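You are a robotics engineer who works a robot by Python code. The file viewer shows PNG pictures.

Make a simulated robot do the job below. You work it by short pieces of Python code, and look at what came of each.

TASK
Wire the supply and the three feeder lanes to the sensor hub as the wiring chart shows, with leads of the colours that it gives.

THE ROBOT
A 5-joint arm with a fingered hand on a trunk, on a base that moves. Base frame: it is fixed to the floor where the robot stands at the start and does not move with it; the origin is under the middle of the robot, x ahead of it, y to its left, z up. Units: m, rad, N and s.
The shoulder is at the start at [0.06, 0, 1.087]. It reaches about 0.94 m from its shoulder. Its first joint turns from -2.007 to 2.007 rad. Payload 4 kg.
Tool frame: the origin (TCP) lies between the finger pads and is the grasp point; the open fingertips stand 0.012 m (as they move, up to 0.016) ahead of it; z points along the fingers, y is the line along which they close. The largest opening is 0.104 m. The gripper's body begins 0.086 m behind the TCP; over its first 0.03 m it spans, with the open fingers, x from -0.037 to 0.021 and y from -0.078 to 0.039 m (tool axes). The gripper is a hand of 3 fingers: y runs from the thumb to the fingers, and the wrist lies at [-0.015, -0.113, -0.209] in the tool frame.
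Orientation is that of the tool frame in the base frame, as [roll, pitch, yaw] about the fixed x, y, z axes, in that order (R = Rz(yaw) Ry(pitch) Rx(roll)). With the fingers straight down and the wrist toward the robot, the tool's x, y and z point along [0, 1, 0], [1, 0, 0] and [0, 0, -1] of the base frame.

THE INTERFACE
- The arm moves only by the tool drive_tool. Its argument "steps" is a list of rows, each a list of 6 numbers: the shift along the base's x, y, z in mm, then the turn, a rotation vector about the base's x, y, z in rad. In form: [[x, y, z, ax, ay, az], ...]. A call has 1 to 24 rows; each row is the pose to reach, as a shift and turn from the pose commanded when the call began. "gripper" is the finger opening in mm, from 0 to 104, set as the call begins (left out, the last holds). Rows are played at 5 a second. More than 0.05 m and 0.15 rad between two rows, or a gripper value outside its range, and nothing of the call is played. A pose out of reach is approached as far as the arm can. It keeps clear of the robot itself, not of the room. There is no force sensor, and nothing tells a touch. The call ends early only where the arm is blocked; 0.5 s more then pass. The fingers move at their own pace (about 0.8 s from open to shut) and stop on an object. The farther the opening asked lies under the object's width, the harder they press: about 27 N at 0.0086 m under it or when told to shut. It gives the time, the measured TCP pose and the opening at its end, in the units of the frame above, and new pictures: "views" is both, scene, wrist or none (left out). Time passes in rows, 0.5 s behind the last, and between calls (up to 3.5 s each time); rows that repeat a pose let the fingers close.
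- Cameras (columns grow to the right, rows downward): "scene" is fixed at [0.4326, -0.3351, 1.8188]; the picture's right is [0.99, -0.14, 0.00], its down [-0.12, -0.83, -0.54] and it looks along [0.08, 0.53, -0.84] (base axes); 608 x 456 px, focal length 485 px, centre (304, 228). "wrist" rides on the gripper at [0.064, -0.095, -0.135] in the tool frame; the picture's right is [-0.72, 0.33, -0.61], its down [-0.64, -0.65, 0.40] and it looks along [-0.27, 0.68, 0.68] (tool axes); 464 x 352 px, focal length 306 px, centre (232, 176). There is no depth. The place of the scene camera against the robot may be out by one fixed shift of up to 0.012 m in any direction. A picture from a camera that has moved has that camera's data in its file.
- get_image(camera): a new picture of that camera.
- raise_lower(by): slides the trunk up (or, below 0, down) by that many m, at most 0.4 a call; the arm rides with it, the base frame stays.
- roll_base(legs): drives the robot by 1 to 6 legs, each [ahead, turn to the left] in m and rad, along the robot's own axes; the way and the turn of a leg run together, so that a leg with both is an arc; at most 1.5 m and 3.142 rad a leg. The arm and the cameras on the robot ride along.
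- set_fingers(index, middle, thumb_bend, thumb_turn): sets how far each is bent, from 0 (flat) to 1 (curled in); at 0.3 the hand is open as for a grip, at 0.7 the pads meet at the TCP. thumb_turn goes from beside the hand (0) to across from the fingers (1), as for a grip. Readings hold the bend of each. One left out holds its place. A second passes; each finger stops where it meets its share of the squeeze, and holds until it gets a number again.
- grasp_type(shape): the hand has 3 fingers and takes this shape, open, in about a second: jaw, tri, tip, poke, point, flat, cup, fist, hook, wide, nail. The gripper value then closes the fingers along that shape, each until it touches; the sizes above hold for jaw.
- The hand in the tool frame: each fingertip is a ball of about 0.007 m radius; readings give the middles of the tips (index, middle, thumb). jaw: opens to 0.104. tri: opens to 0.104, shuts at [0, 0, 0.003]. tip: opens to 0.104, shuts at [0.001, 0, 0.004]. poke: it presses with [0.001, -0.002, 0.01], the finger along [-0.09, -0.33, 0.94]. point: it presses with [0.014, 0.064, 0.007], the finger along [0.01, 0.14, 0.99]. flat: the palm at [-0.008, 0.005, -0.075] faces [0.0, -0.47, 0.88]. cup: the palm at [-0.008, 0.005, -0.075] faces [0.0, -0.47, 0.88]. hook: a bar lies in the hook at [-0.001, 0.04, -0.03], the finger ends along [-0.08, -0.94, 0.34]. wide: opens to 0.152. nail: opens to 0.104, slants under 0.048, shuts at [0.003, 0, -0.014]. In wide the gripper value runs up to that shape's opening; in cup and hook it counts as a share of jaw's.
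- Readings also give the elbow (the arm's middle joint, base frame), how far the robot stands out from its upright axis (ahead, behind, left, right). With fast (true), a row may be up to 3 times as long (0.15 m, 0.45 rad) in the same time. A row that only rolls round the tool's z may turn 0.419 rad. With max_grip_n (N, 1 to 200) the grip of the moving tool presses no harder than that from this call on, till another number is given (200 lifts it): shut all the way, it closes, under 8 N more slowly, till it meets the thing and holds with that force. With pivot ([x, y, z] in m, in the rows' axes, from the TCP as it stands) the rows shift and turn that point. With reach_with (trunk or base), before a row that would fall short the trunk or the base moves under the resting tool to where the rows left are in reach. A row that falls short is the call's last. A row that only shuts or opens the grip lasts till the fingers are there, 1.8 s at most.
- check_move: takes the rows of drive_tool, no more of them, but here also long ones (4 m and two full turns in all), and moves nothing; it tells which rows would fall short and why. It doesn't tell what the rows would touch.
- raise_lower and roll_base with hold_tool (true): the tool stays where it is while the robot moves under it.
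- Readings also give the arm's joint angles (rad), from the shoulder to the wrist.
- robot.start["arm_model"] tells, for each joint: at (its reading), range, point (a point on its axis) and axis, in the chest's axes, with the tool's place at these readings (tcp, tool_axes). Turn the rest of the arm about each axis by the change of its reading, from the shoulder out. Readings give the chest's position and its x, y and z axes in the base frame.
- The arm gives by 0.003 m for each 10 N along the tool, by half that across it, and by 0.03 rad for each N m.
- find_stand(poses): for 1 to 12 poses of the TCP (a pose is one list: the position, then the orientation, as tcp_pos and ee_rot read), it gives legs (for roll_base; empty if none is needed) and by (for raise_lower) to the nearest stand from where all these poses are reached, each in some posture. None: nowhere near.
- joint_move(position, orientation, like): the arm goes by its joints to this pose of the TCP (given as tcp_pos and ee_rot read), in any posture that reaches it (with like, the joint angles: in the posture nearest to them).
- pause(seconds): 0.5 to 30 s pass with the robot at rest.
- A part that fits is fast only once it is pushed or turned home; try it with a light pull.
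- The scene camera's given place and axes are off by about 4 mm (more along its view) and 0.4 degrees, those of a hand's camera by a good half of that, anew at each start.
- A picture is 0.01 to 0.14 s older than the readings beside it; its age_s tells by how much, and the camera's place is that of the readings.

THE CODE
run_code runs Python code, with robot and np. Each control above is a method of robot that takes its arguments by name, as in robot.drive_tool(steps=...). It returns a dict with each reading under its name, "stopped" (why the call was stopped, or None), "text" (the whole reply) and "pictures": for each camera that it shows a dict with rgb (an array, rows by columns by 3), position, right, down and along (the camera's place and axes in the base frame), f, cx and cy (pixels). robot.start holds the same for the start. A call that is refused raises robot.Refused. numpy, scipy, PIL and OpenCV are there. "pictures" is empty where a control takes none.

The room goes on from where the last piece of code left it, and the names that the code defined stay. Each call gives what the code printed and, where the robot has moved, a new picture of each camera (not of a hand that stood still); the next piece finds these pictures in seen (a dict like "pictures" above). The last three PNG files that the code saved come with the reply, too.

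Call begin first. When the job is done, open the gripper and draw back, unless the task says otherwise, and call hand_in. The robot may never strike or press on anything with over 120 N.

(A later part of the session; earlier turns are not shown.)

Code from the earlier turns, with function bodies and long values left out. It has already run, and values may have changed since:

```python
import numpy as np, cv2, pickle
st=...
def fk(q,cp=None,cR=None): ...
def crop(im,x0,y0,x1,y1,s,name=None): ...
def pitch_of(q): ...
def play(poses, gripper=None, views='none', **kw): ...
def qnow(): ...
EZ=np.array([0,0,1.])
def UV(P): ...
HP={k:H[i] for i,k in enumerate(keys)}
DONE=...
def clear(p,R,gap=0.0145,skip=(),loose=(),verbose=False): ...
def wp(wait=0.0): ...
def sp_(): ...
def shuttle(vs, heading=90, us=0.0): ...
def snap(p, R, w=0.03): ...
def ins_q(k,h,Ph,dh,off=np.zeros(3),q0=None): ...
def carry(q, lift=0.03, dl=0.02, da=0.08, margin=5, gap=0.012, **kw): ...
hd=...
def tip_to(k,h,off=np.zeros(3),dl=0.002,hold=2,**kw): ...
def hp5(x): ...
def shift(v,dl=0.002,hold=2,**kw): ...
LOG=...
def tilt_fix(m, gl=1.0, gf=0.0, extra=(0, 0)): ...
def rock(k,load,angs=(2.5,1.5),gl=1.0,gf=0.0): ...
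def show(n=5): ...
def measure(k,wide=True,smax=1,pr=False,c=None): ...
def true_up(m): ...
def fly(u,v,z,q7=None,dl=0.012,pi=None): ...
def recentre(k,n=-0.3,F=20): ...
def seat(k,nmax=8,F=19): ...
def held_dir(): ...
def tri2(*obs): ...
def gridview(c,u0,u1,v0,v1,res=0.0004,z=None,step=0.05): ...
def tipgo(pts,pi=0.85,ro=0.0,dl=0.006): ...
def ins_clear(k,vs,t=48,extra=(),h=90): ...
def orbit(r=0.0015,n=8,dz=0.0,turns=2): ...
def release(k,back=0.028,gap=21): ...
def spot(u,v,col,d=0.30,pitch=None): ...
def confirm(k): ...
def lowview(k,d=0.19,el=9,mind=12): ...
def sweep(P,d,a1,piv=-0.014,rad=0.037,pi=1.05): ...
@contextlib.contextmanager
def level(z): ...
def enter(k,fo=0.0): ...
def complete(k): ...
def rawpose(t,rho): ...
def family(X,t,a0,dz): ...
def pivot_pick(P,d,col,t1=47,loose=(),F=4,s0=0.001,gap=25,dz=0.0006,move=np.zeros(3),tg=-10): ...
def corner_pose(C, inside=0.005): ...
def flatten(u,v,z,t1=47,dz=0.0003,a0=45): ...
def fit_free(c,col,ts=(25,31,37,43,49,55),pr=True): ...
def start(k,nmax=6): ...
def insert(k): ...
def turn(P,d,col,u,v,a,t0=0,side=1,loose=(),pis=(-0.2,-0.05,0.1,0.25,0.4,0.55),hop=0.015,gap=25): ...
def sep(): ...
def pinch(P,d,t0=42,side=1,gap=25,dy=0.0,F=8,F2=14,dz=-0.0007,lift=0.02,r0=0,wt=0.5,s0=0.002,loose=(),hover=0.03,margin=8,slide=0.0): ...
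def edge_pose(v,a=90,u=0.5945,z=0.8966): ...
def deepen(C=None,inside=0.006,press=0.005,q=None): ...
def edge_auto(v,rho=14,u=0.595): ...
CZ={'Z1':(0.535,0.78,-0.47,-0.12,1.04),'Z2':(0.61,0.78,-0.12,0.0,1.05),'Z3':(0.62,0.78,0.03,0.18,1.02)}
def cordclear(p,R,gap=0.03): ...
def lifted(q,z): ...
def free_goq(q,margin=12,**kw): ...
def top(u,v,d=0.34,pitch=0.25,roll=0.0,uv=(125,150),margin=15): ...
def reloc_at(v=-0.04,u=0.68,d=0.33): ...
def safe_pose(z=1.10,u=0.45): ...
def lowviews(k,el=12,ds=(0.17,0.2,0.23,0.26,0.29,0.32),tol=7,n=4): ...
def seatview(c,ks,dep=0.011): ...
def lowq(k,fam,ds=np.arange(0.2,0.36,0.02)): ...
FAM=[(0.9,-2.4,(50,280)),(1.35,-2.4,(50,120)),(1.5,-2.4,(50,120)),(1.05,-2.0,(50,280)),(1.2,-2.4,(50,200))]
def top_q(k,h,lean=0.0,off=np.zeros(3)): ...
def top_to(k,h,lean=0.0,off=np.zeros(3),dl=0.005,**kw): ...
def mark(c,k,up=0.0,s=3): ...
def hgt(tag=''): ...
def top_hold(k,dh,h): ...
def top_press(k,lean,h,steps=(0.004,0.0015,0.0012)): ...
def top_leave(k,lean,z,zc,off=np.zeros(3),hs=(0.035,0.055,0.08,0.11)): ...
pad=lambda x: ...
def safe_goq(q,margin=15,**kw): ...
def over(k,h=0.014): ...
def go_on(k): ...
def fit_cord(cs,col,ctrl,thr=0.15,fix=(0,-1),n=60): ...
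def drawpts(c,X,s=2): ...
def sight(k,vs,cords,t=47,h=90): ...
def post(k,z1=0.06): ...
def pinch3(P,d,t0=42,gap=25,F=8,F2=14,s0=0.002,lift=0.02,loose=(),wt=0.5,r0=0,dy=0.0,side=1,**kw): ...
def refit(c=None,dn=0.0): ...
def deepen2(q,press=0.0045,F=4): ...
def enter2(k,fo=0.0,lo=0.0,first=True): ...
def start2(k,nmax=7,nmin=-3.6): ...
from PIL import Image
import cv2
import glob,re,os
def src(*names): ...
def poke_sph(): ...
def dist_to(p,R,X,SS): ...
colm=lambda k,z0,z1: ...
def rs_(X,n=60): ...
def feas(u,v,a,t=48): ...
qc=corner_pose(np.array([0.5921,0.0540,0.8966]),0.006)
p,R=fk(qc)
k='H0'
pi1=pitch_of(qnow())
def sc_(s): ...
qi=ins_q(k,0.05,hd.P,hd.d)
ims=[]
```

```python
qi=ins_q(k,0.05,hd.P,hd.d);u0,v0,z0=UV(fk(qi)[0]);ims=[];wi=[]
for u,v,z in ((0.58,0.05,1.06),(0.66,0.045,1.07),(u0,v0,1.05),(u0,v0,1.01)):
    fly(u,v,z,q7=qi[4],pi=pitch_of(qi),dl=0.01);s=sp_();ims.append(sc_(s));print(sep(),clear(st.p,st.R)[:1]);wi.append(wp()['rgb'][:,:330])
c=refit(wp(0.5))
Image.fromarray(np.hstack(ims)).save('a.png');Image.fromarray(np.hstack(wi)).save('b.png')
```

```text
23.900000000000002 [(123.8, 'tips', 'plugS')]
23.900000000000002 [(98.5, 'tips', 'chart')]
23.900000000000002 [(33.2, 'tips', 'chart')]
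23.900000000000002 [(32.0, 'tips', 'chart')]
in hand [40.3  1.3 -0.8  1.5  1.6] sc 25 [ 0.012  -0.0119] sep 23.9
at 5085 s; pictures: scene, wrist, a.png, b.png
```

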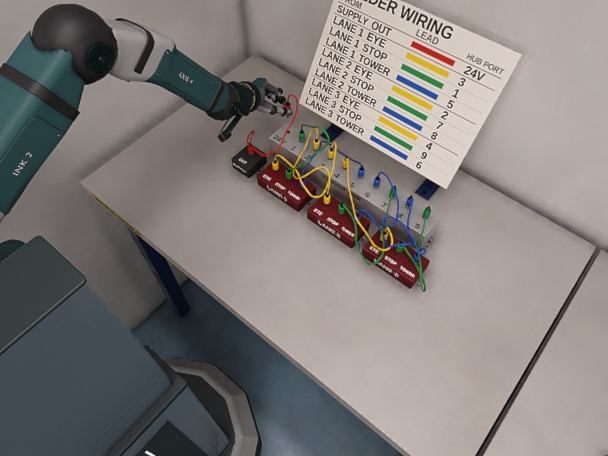

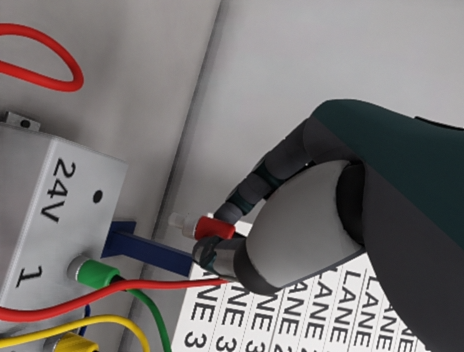

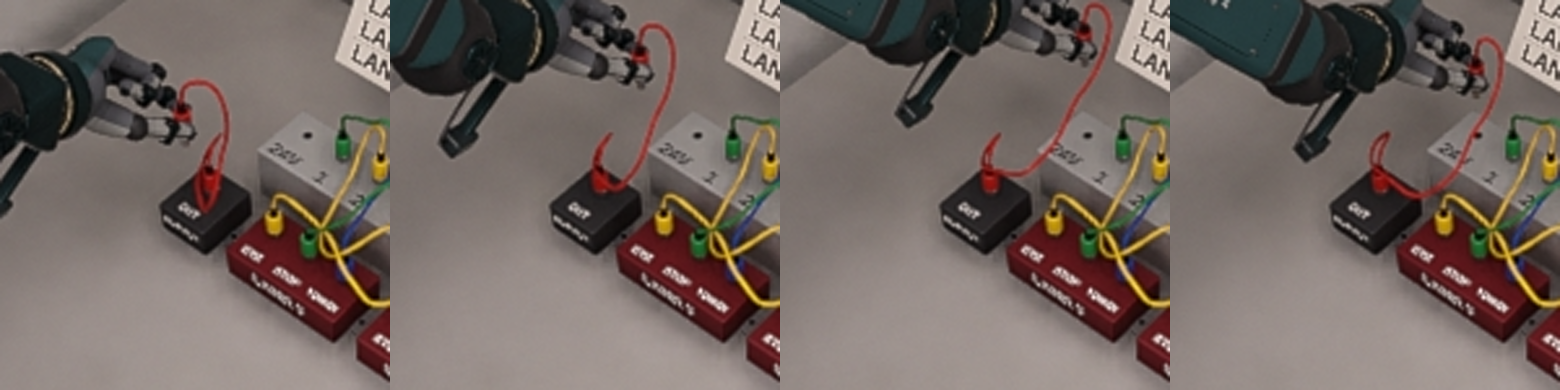

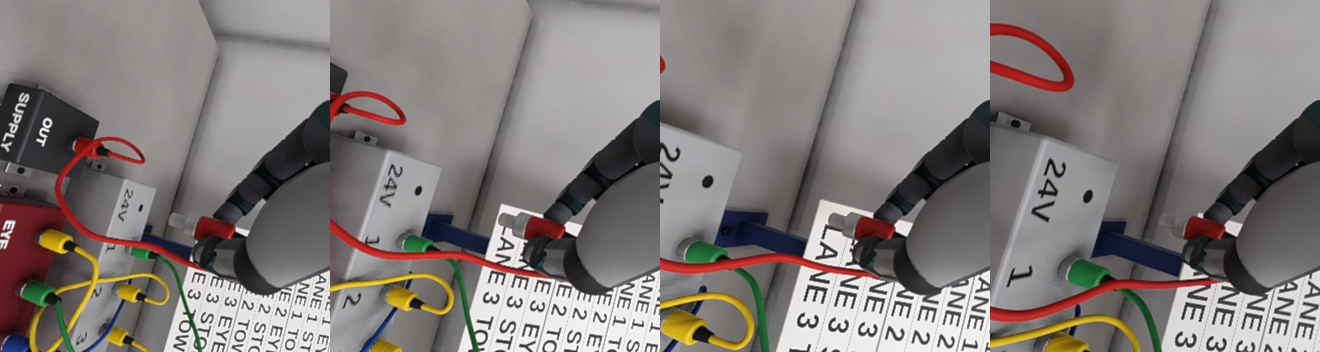

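```python
qi=ins_q(k,0.05,hd.P,hd.d);fly(u0,v0,0.99,q7=qi[4],pi=pitch_of(qi),dl=0.007)
m=over(k);m0=m
for hh in (0.0,-0.011): print(clear(*fk(ins_q(k,hh,hd.P,hd.d)),0.021))
s=sp_();crop(s['rgb'],220,90,400,270,5,'b.png')
```

```text
holes [('H0', [-0.3, -0.6])] dUV [ 0.  -0.3  0.3] rot [-0.2 -0.2 -0. ]
x [41.2  1.5 -0.7  2.1  1.5] sc 29 nh 1| fwd 0.4 left -0.2 up 14.41 | lean 1.1 -0.0 | held 0.3
sep 23.900000000000002 0.44999999999999973
[(16.3, 'tips', 'plugH1'), (21.7, 'tips', 'HUB'), (27.5, 'fing', 'HUB'), (28.7, 'thumb', 'plugH1'), (32.1, 'mid', 'chart')]
[(10.7, 'tips', 'HUB'), (16.1, 'tips', 'plugH1'), (16.5, 'fing', 'HUB'), (22.4, 'thumb', 'HUB'), (25.6, 'thumb', 'plugH1')]
at 5087 s; pictures: scene, wrist, a.png, b.png
```

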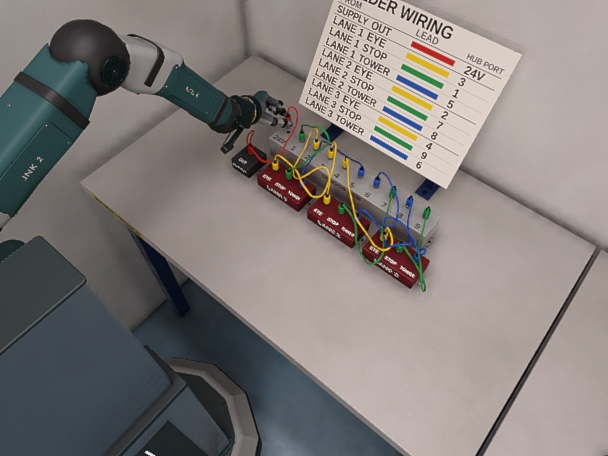

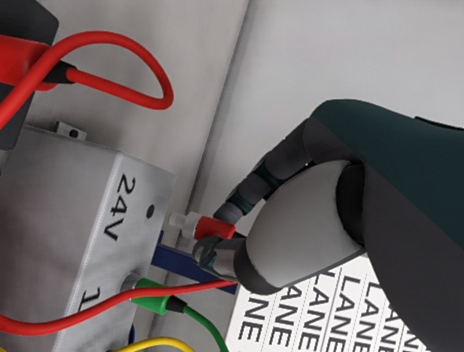

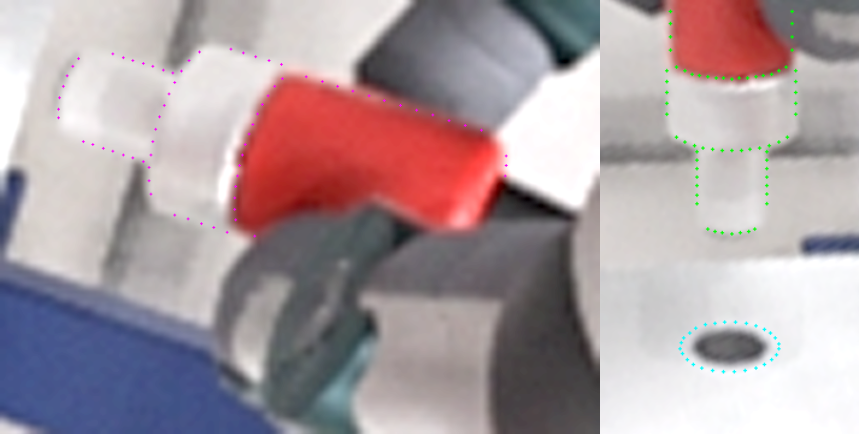

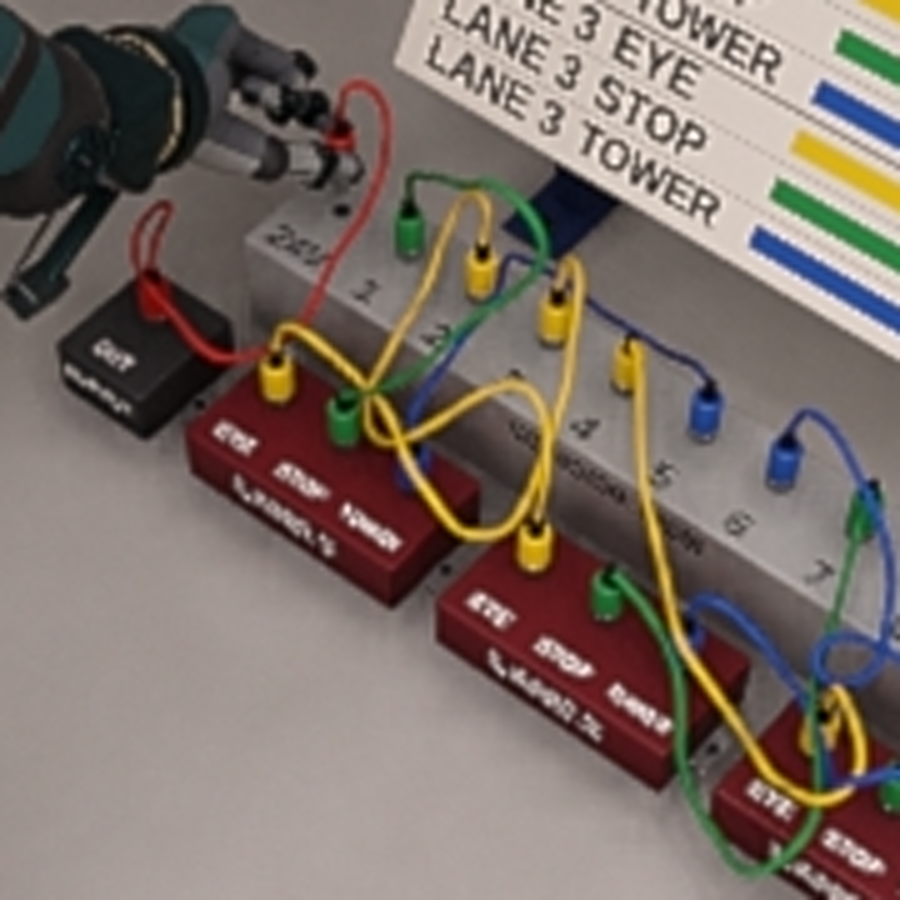

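```python
t=open('lib25.py').read();exec(re.search(r'^def make_ref\(.*?(?=^\S|\Z)',t,re.S|re.M).group(0).replace("'ygb'","'ygbr'"),globals())
hd.pm[0]=hd.x[0];hd.ps[0]=1.0
tip_to(k,0.007,dl=0.003);m=measure(k,pr=True);print(len(hd.ref_[1]));hd.ims=[m['im']]
for h in (0.004,0.0017,0.0012):
    el=m['e'];shift(-el*[0.7,0.7,0]+(h-el[2])*EZ*0.85);m=measure(k,False,0.099);hd.ims.append(m['im'])
show(6)
```

```text
holes [('H0', [0.7, 0.0])] dUV [-0.1 -0.1 -0.4] rot [-0.1 -0.  -0. ]
x [41.2  1.7 -0.7  3.5  1.5] sc 27 nh 1| fwd -0.0 left 0.9 up 6.26 | lean 0.7 1.2 | held -0.4
10
x [41.1  1.8 -0.8  3.5  1.5] sc 26 nh 10| fwd 0.1 left 0.9 up 4.46 | lean 0.6 1.2 | held -0.2
x [40.3  2.  -0.8  2.5  1.4] sc 28 nh 10| fwd -1.2 left -0.6 up 2.47 | lean -0.6 0.7 | held 0.1
x [40.2  2.1 -0.7  2.4  1.4] sc 28 nh 10| fwd -0.4 left 0.1 up 1.24 | lean -0.7 0.7 | held -0.1
at 5091 s; pictures: scene, wrist, a.png
```

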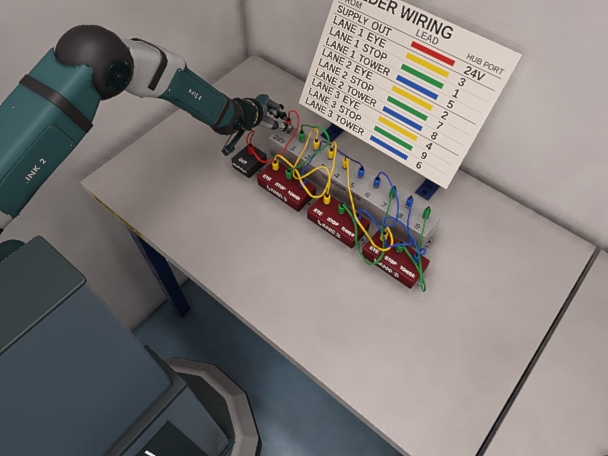

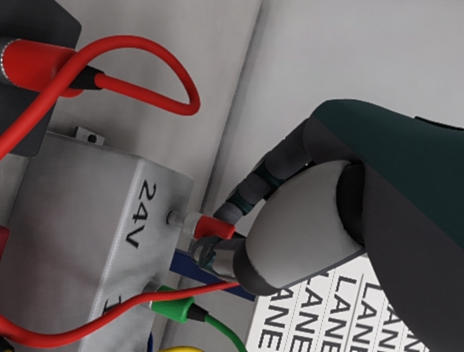

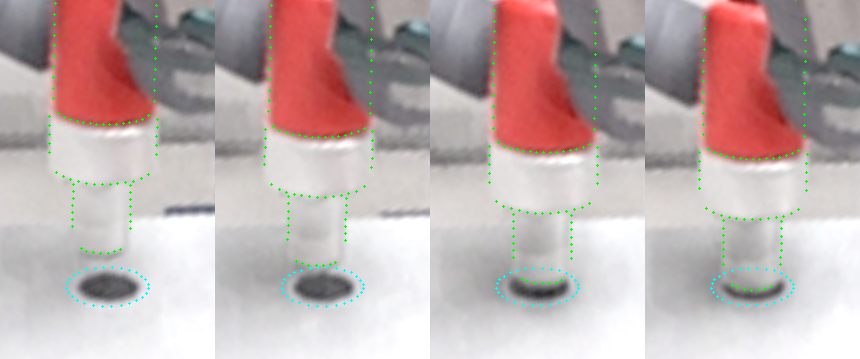

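```python
B=[hd.bias[2],LOG[-2]['c']['Tp'][2]-LOG[-2]['c']['Cp'][2]];yaw=hd.x[3];hd.b0=float(np.mean(B));hd.ims=[]
for i in range(5):
    el=m['e']+0.0005*m['f'];g=0.5 if m['e'][2]>0.0004 else 0.0
    shift(-el*[g,g,0]-0.0009*EZ,dl=0.001);m=measure(k,False,0.025,pr=False);hd.ims.append(m['im'])
    if true_up(m)>0.0003: B.append(hd.bias[2]);hd.b0=float(np.mean(B))
    if true_up(m)<-0.0016 or hd.sc<9 or hd.x[1]<-1 or abs(hd.x[3]-yaw)>3 or (hd.bias[2]-hd.b0>0.0009 and true_up(m)<0.0003): break
print('true up %.2f'%(true_up(m)*1e3),'load %.1f'%((hd.bias[2]-hd.b0)*1e3),sep(),st.tips[[0,2]]);show(6)
```

```text
x [41.4  0.8 -0.8  2.2  1.5] sc 25 nh 10| fwd 2.0 left -1.0 up 0.59 | lean 0.2 -0.1 | held 0.3
x [41.4  0.7 -0.7  1.7  1.5] sc 24 nh 10| fwd 0.2 left -1.0 up -0.56 | lean -0.1 -0.4 | held -0.1
x [41.5  1.  -0.6  3.8  1.5] sc 24 nh 10| fwd 0.5 left -0.3 up -1.50 | lean 1.1 1.3 | held -0.3
x [41.2  1.3 -0.5  3.   1.5] sc 24 nh 10| fwd -0.1 left -0.2 up -2.01 | lean 0.4 0.8 | held 0.0
true up -2.09 load -0.0 23.599999999999998 [[ 0.0016  0.012   0.0033]
 [ 0.0009 -0.0116  0.0026]]
at 5095 s; pictures: scene, wrist, a.png
```

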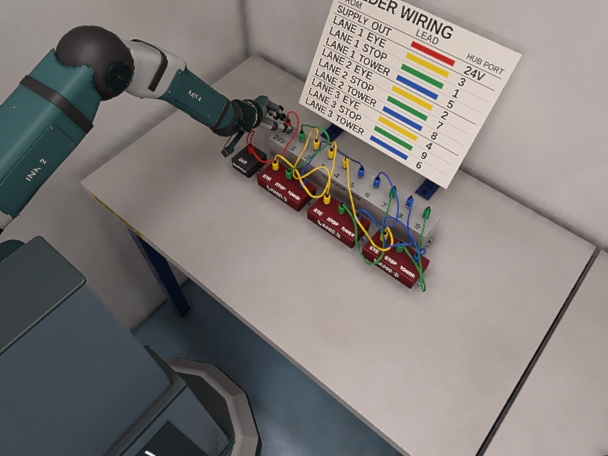

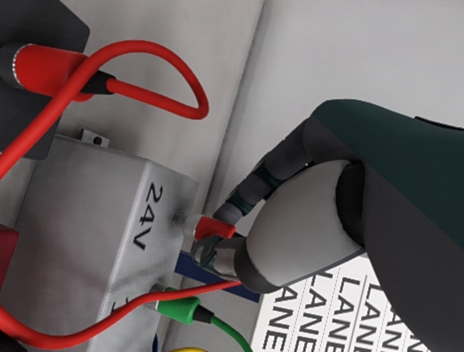

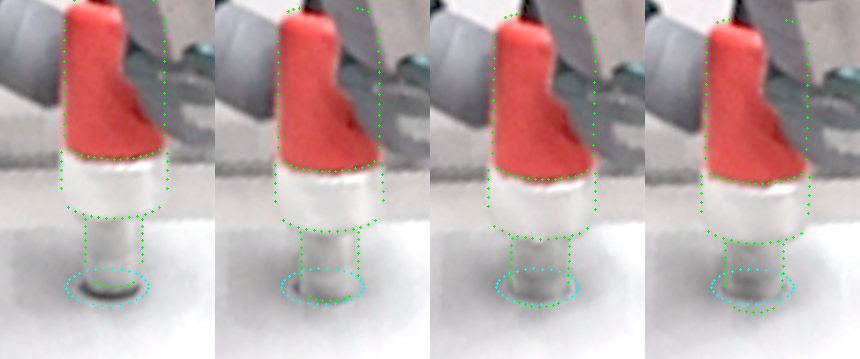

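```python
ok=start2(k,nmax=6,nmin=-0.8);print(ok,sep(),st.tips[[0,2]])
```

```text
x [41.3  1.5 -0.4  3.4  1.5] sc 23 nh 10| fwd -0.2 left 0.0 up -2.40 | lean 0.7 0.3 | held 0.5
   true up -2.54 load 0.5 sep 24.0 [0.0016 0.0014]
x [41.3  2.  -0.2  2.2  1.5] sc 23 nh 10| fwd -1.0 left 0.0 up -2.66 | lean 0.1 -0.8 | held 1.1
   true up -3.01 load 1.0 sep 22.6 [0.0016 0.002 ]
x [41.2  2.  -0.4  2.9  1.6] sc 24 nh 10| fwd -1.5 left 0.3 up -4.30 | lean 0.4 0.4 | held 0.4
   true up -4.86 load 0.3 sep 22.6 [0.0016 0.002 ]
True 22.6 [[ 0.0016  0.012   0.0033]
 [ 0.002  -0.0106  0.0024]]
at 5101 s; pictures: scene, wrist, a.png
```

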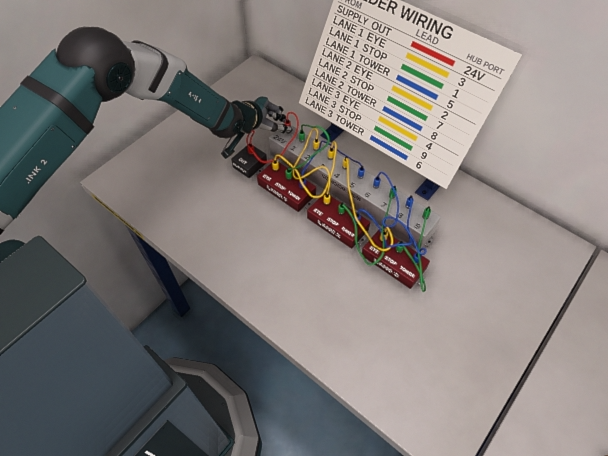

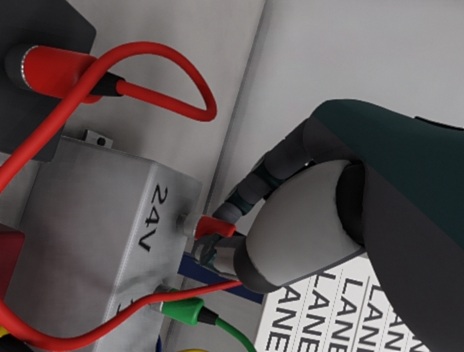

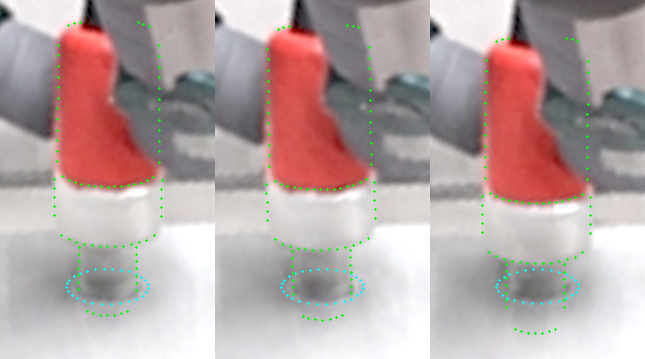

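```python
hd.ims=[]
m=rock(k,0.0012,(1.4,));print(sep(),st.tips[[0,2]].tolist())
if hd.sc>9:
    hd.pm[0]=44;m=recentre(k,n=0.5,F=18);print(true_up(m),sep(),st.tips[[0,2]].tolist())
show(5)
```

```text
x [41.1  1.9 -0.2  2.7  1.5] sc 20 nh 10| fwd -1.1 left 0.3 up -5.22 | lean 0.2 0.2 | held 1.1
   true up -5.61 load 1.1 nh 10
22.6 [[0.0016, 0.012, 0.0033], [0.002, -0.0106, 0.0024]]
in hole: top leans fwd -0.7 left -0.4 depth 5.4 off 0.1 sc 36
x [44.7  3.2 -0.6 -5.   1.3] sc 24 nh 10| fwd -1.4 left 0.4 up -5.12 | lean -1.5 -4.0 | held 0.1
x [45.2  3.3 -0.8 -5.   1.4] sc 24 nh 10| fwd -1.9 left 0.1 up -5.14 | lean -1.8 -4.7 | held 0.3
-0.005625880693832036 21.8 [[0.0042, 0.0106, 0.0032], [0.0009, -0.0112, 0.0031]]
at 5109 s; pictures: scene, wrist, a.png
```

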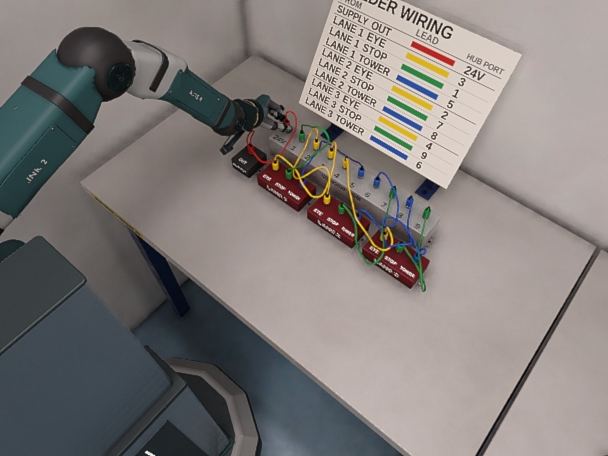

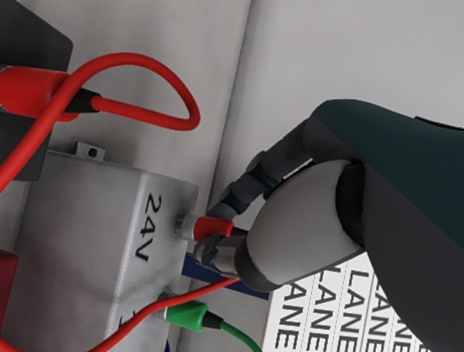

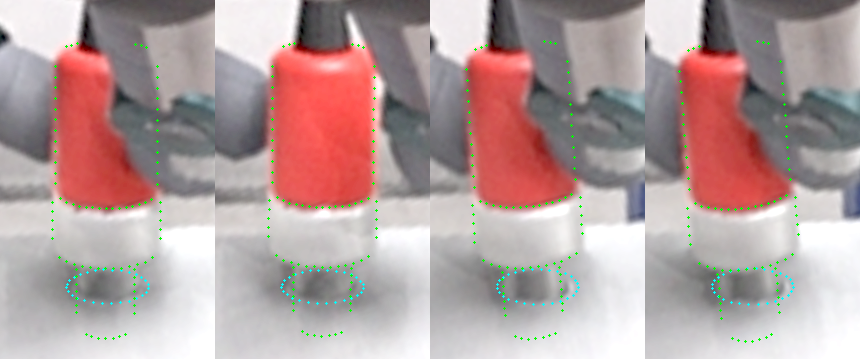

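```python
hd.ims=[]
tilt_fix(hd.m,0.6);m=measure(k,True,0.021)
hd.pm[0]=44;m=recentre(k,n=-0.4,F=18);print(true_up(m),sep(),st.tips[[0,2]].tolist())
show(5)
```

```text
x [45.   2.6 -0.5 -3.   1.2] sc 25 nh 10| fwd -1.5 left 0.1 up -5.52 | lean -0.8 -0.3 | held -0.3
in hole: top leans fwd -1.7 left -1.1 depth 5.5 off 0.0 sc 35
x [44.3  0.9 -0.4 -3.5  0.6] sc 23 nh 10| fwd -1.6 left 0.2 up -5.30 | lean 0.0 -1.8 | held 0.1
x [44.5  0.7 -0.7 -3.9  0.6] sc 23 nh 10| fwd -2.0 left -0.1 up -5.29 | lean -1.7 -3.4 | held 0.4
-0.005800459066376971 21.400000000000002 [[0.003, 0.0102, 0.0042], [0.0013, -0.0112, 0.0016]]
at 5116 s; pictures: scene, wrist, a.png
```

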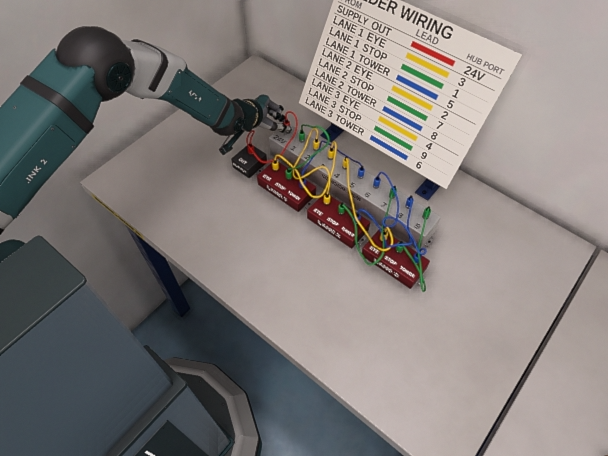

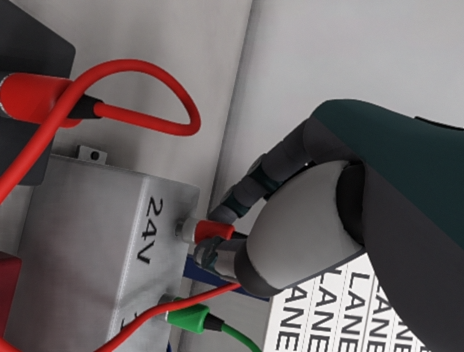

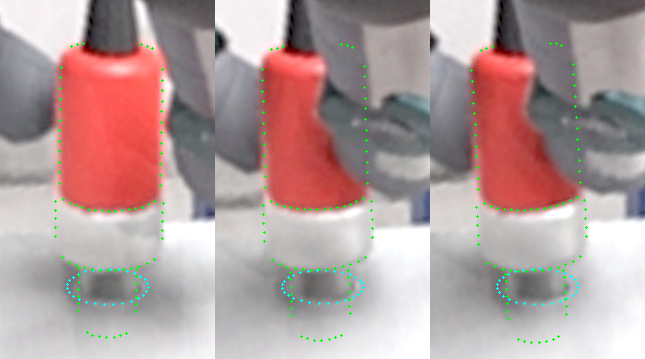

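```python
hd.ims=[]
for ld in (0.002,0.003,0.0035,0.004,0.004):
    m=rock(k,ld,(1.9,1.2));print(sep(),st.tips[[0,2]].tolist())
    if not (hd.sc>9 and -0.2<hd.x[1]<3.8 and hd.x[2]<5) or true_up(m)<-0.0103: break
show(6)
```

```text
x [44.5  1.1 -0.7 -3.4  0.5] sc 20 nh 10| fwd -1.5 left 0.1 up -6.63 | lean -1.4 0.6 | held 1.8
   true up -7.00 load 1.7 nh 10
23.5 [[0.003, 0.0102, 0.0042], [0.0021, -0.0133, 0.0015]]
x [44.4  1.1 -0.5 -1.5  0.5] sc 21 nh 10| fwd -0.3 left 0.3 up -7.72 | lean -0.4 1.5 | held 2.8
   true up -7.78 load 2.7 nh 10
23.7 [[0.0016, 0.0104, 0.0043], [0.0021, -0.0133, 0.0015]]
x [44.4  0.9 -0.2 -2.3  0.6] sc 19 nh 10| fwd -1.2 left 0.1 up -8.59 | lean -0.9 -0.6 | held 3.4
   true up -8.90 load 3.3 nh 10
23.7 [[0.0016, 0.0104, 0.0043], [0.0021, -0.0133, 0.0015]]
x [44.5  0.6 -0.1 -1.7  0.6] sc 18 nh 10| fwd -0.7 left 0.2 up -10.10 | lean -0.6 0.5 | held 3.5
   true up -10.30 load 3.4 nh 10
23.599999999999998 [[0.0016, 0.0104, 0.0043], [0.0022, -0.0132, 0.0037]]
at 5135 s; pictures: scene, wrist, a.png
```

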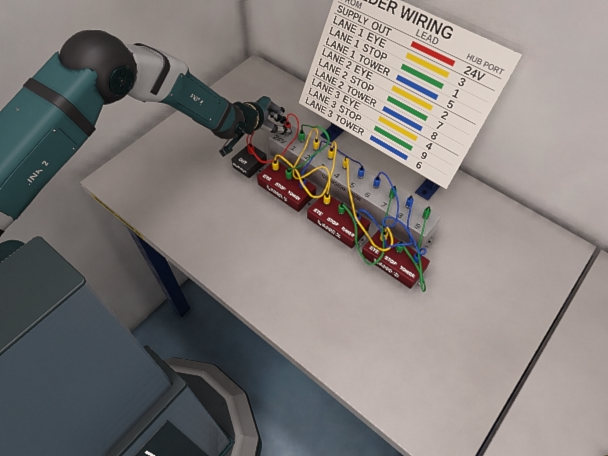

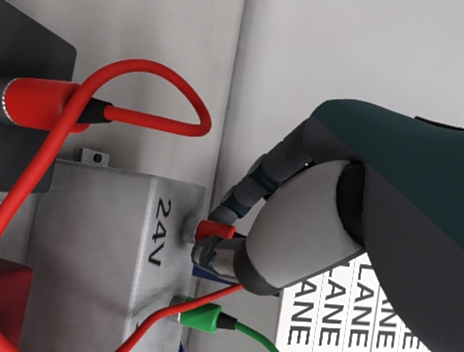

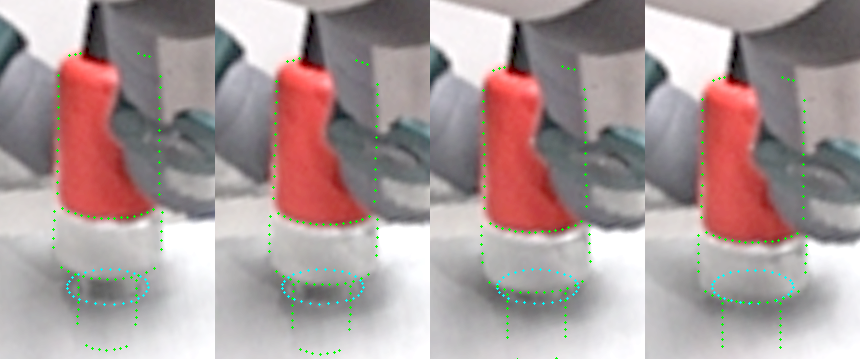

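```python
hd.ims=[];U_=[]
for ld in (0.0043,0.0048,0.0052):
    m=rock(k,ld,(1.5,1.0));U_.append(true_up(m));print(sep())
    if hd.sc<9 or hd.x[1]<-0.8: break
if hd.sc>=9:
    shift((hd.bias[2]-hd.b0+0.0035)*EZ,dl=0.0015);m=measure(k,True,0.018);u2=true_up(m);pull=hd.b0-hd.bias[2];hd.ims.append(m['im'])
    shift(-(pull+0.0045)*EZ,dl=0.002);m=measure(k,True,0.018);u3=true_up(m);hd.ims.append(m['im'])
    print(np.round(np.array(U_)*1e3,2),'under pull %.2f (%.1f) after %.2f'%(u2*1e3,pull*1e3,u3*1e3),sep())
show(6)
```

```text
x [44.4  0.5  0.2 -2.2  0.6] sc 17 nh 10| fwd -0.8 left 0.0 up -11.30 | lean -0.8 -0.3 | held 3.9
   true up -11.49 load 3.8 nh 10
23.9
x [44.4  0.1  1.4 -1.7  0.6] sc 17 nh 10| fwd 0.8 left 0.1 up -11.88 | lean -0.5 0.3 | held 4.1
   true up -11.53 load 4.0 nh 10
23.099999999999998
x [44.3 -0.1  2.4 -1.6  0.5] sc 16 nh 10| fwd 0.1 left 0.1 up -11.54 | lean -0.5 0.2 | held 5.7
   true up -11.46 load 5.6 nh 10
23.3
x [44.5  0.1  0.8 -1.6  0.6] sc 18 nh 10| fwd -0.6 left -0.0 up -11.10 | lean -0.5 -0.1 | held -1.4
x [44.5  0.2  1.8 -1.6  0.6] sc 17 nh 10| fwd -0.8 left -0.0 up -11.16 | lean -0.5 -0.0 | held 3.5
[-11.49 -11.53 -11.46] under pull -11.27 (1.5) after -11.40 23.3
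at 5151 s; pictures: scene, wrist, a.png
```

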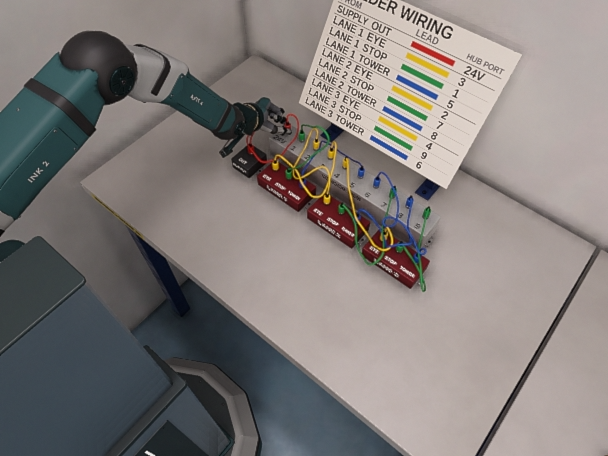

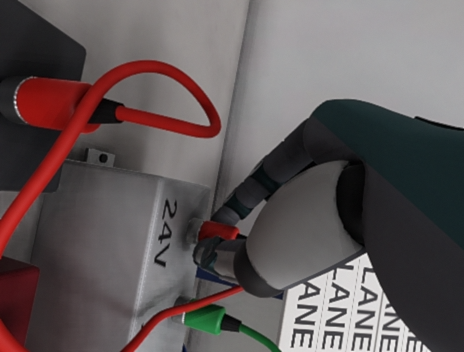

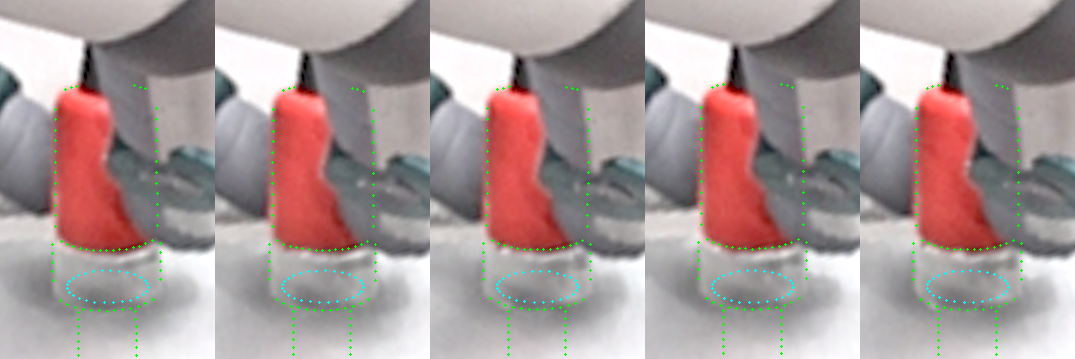

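```python
release(k);print(sep(),len(DONE));c=wp(0.5);cR=c
show(1)
s=sp_();crop(s['rgb'],220,100,460,310,5,'b.png')
```

```text
36.6 20
at 5157 s; pictures: scene, wrist, a.png, b.png
```

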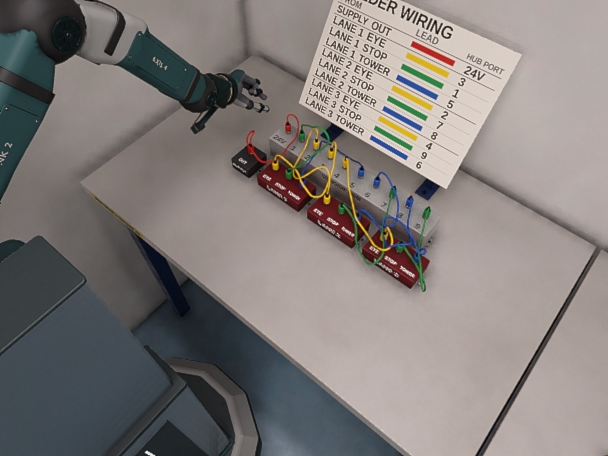

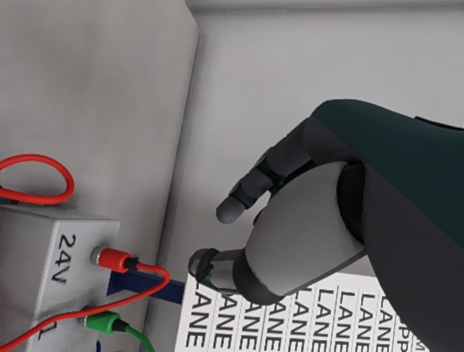

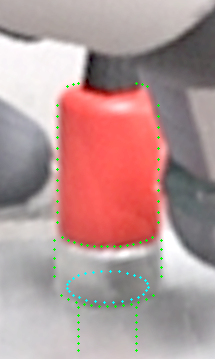

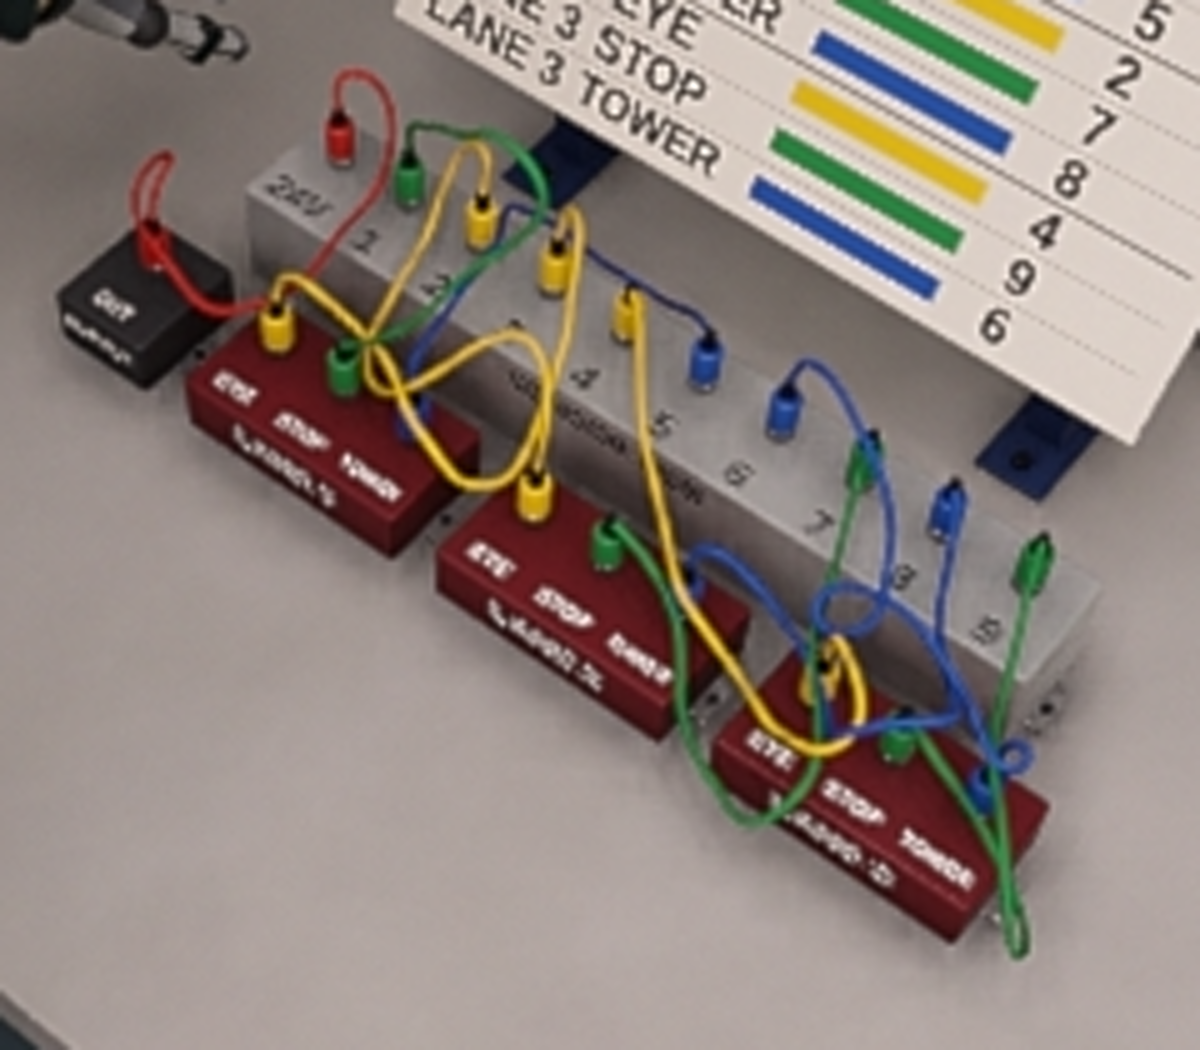

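```python
CZ['Z2']=(0.56,0.79,-0.14,0.015,1.09);CZ['Z3']=(0.585,0.78,0.0,0.135,1.01)
fly(0.62,0.15,1.07,pi=pitch_of(qnow()),dl=0.012);fly(0.46,0.15,1.09,pi=pitch_of(qnow()),dl=0.02)
play([(st.Cp,st.CR)]*3,gripper=21)
VW=[]
def lv(kk,fam=2,ks=None,ds=np.arange(0.2,0.36,0.02)):
    q=lowq(kk,FAM[fam],ds)
    if q is None: return None
    free_goq(q);c=wp(0.6);VW.append(c);return c
c=lv('H2');a=seatview(c,['H0','H1','H2','H3','H4','S','1E','1S','1T'])
c2_=lv('1S');b=seatview(c2_,['H0','H1','H2','H3','H4','S','1E','1S','1T'])
Image.fromarray(a).save('a.png');Image.fromarray(b).save('b.png')
```

```text
H2 d 0.34 el 11.1 [ 1.42  1.17  2.11 -1.63 -2.4 ] (94.7, 'fing', 'plugS') (11.6, 'Z3') [ 0.395 -0.019  0.991]
1S d 0.24 el 11.8 [ 1.42  1.31  1.99 -1.66 -2.4 ] (49.7, 'palm', 'table') (7.6, 'Z3') [ 0.398 -0.019  0.946]
at 5167 s; pictures: scene, wrist, a.png, b.png
```

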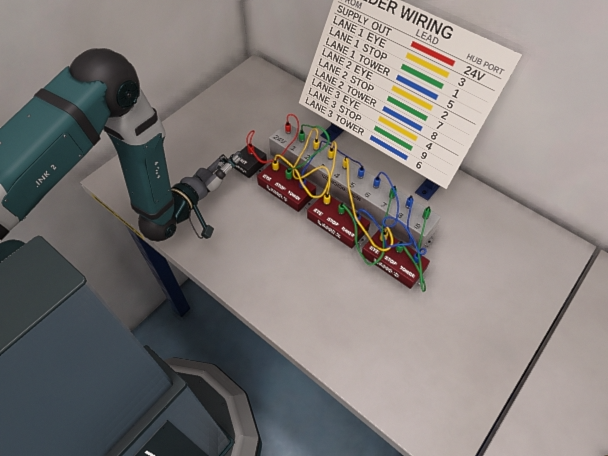

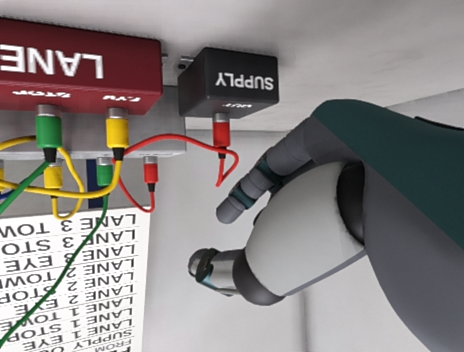

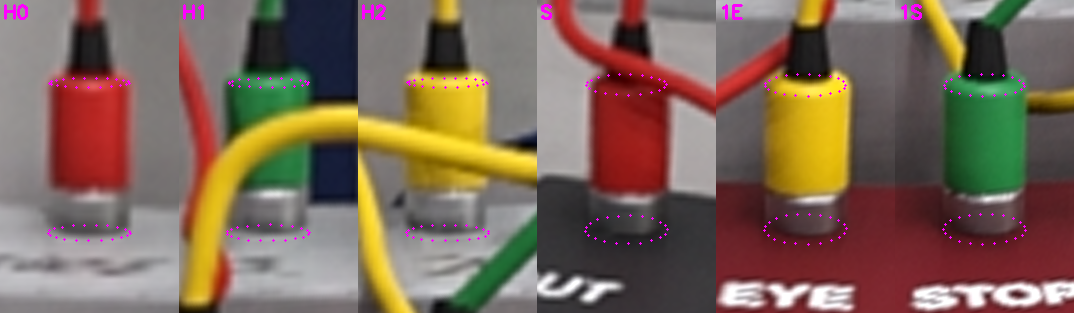

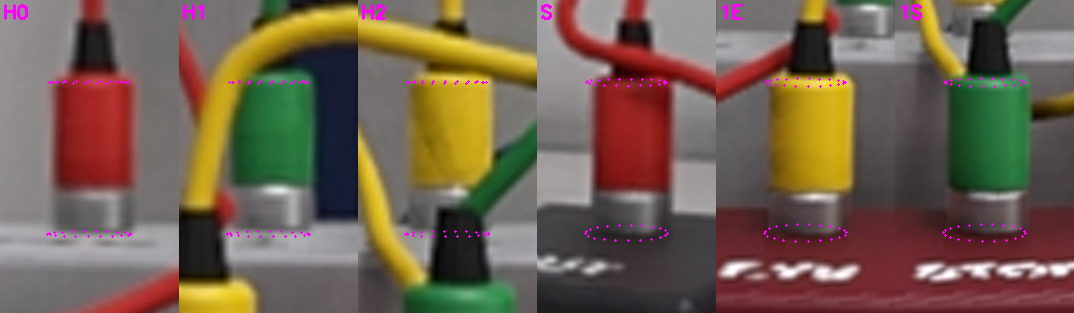

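```python
ALL=['H%d'%i for i in range(10)]+['S','1E','1S','1T','2E','2S','2T','3E','3S','3T']
def sheet2(c):
    a=seatview(c,ALL[:10]);b=seatview(c,ALL[10:]);w=max(a.shape[1],b.shape[1])
    f=lambda x:np.pad(x,((0,0),(0,w-x.shape[1]),(0,0)))
    return np.vstack([f(a),f(b)])
safe_pose();shuttle(-0.17,90)
c=lv('2E',ds=np.arange(0.24,0.36,0.02));Image.fromarray(sheet2(c)).save('a.png')
c=lv('2T',ds=np.arange(0.24,0.36,0.02));Image.fromarray(sheet2(c)).save('b.png')
```

```text
shoulder [ 0.0019 -0.1708  1.286 ] heading 90.0
2E d 0.26 el 11.6 [ 1.33  1.3   2.05 -1.71 -2.4 ] (53.3, 'palm', 'table') (11.0, 'Z2') [ 0.378 -0.158  0.949]
2T d 0.30 el 11.3 [ 1.45  1.3   2.16 -1.82 -2.4 ] (60.0, 'palm', 'table') (13.0, 'Z1') [ 0.341 -0.208  0.956]
at 5191 s; pictures: scene, wrist, a.png, b.png
```

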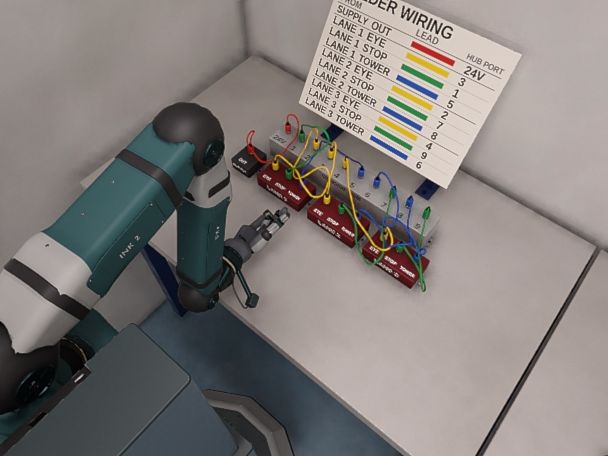

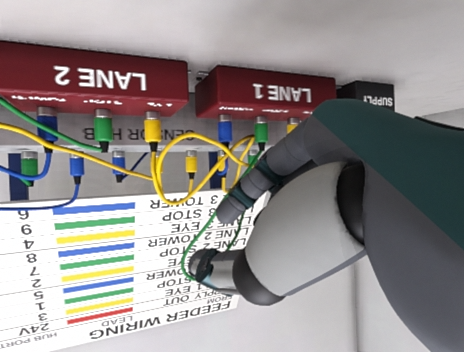

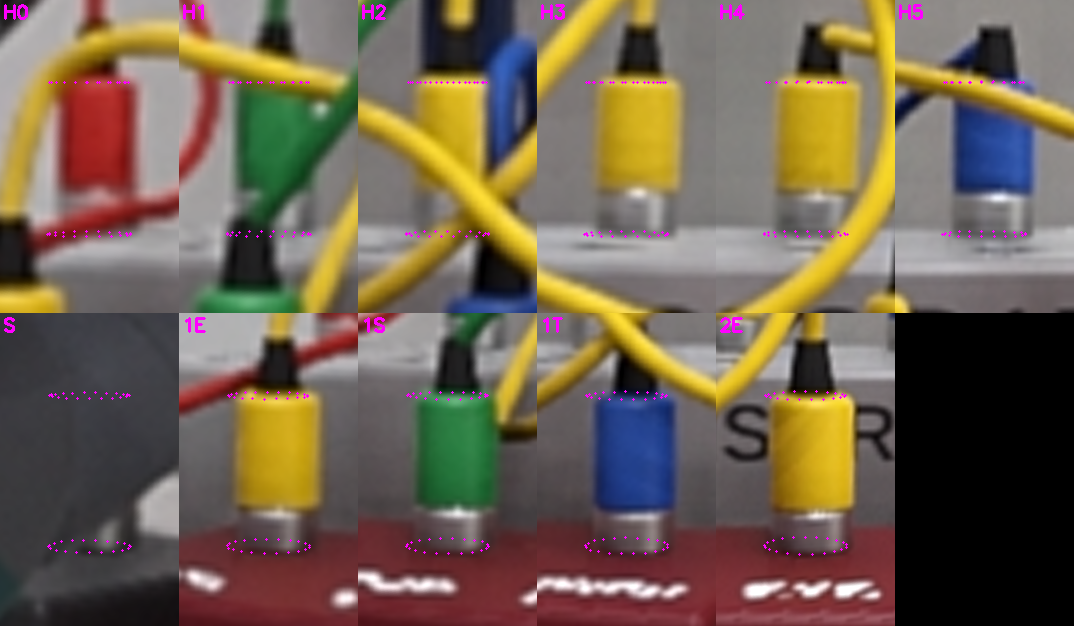

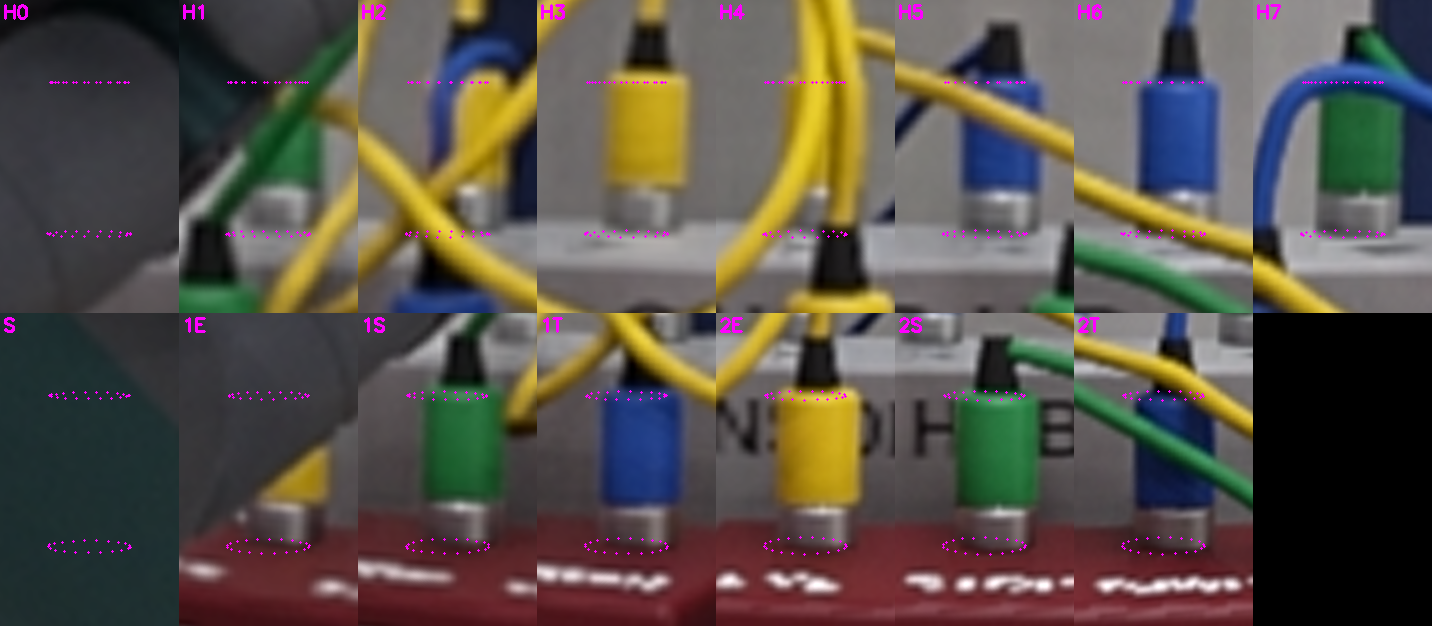

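```python
c=lv('H3',ds=np.arange(0.28,0.40,0.02));a=seatview(c,ALL[:10])
c=lv('H5',ds=np.arange(0.28,0.40,0.02));b=seatview(c,ALL[:10])
Image.fromarray(cv2.resize(a,None,fx=1.5,fy=1.5)).save('a.png');Image.fromarray(cv2.resize(b,None,fx=1.3,fy=1.3)).save('b.png')
```

```text
H3 d 0.34 el 11.1 [ 1.25  1.17  2.1  -1.63 -2.4 ] (95.3, 'palm', 'table') (1.9, 'Z2') [ 0.395 -0.121  0.992]
H5 d 0.36 el 11.0 [ 1.37  1.16  2.17 -1.7  -2.4 ] (98.7, 'palm', 'table') (9.3, 'Z1') [ 0.375 -0.171  0.995]
at 5195 s; pictures: scene, wrist, a.png, b.png
```

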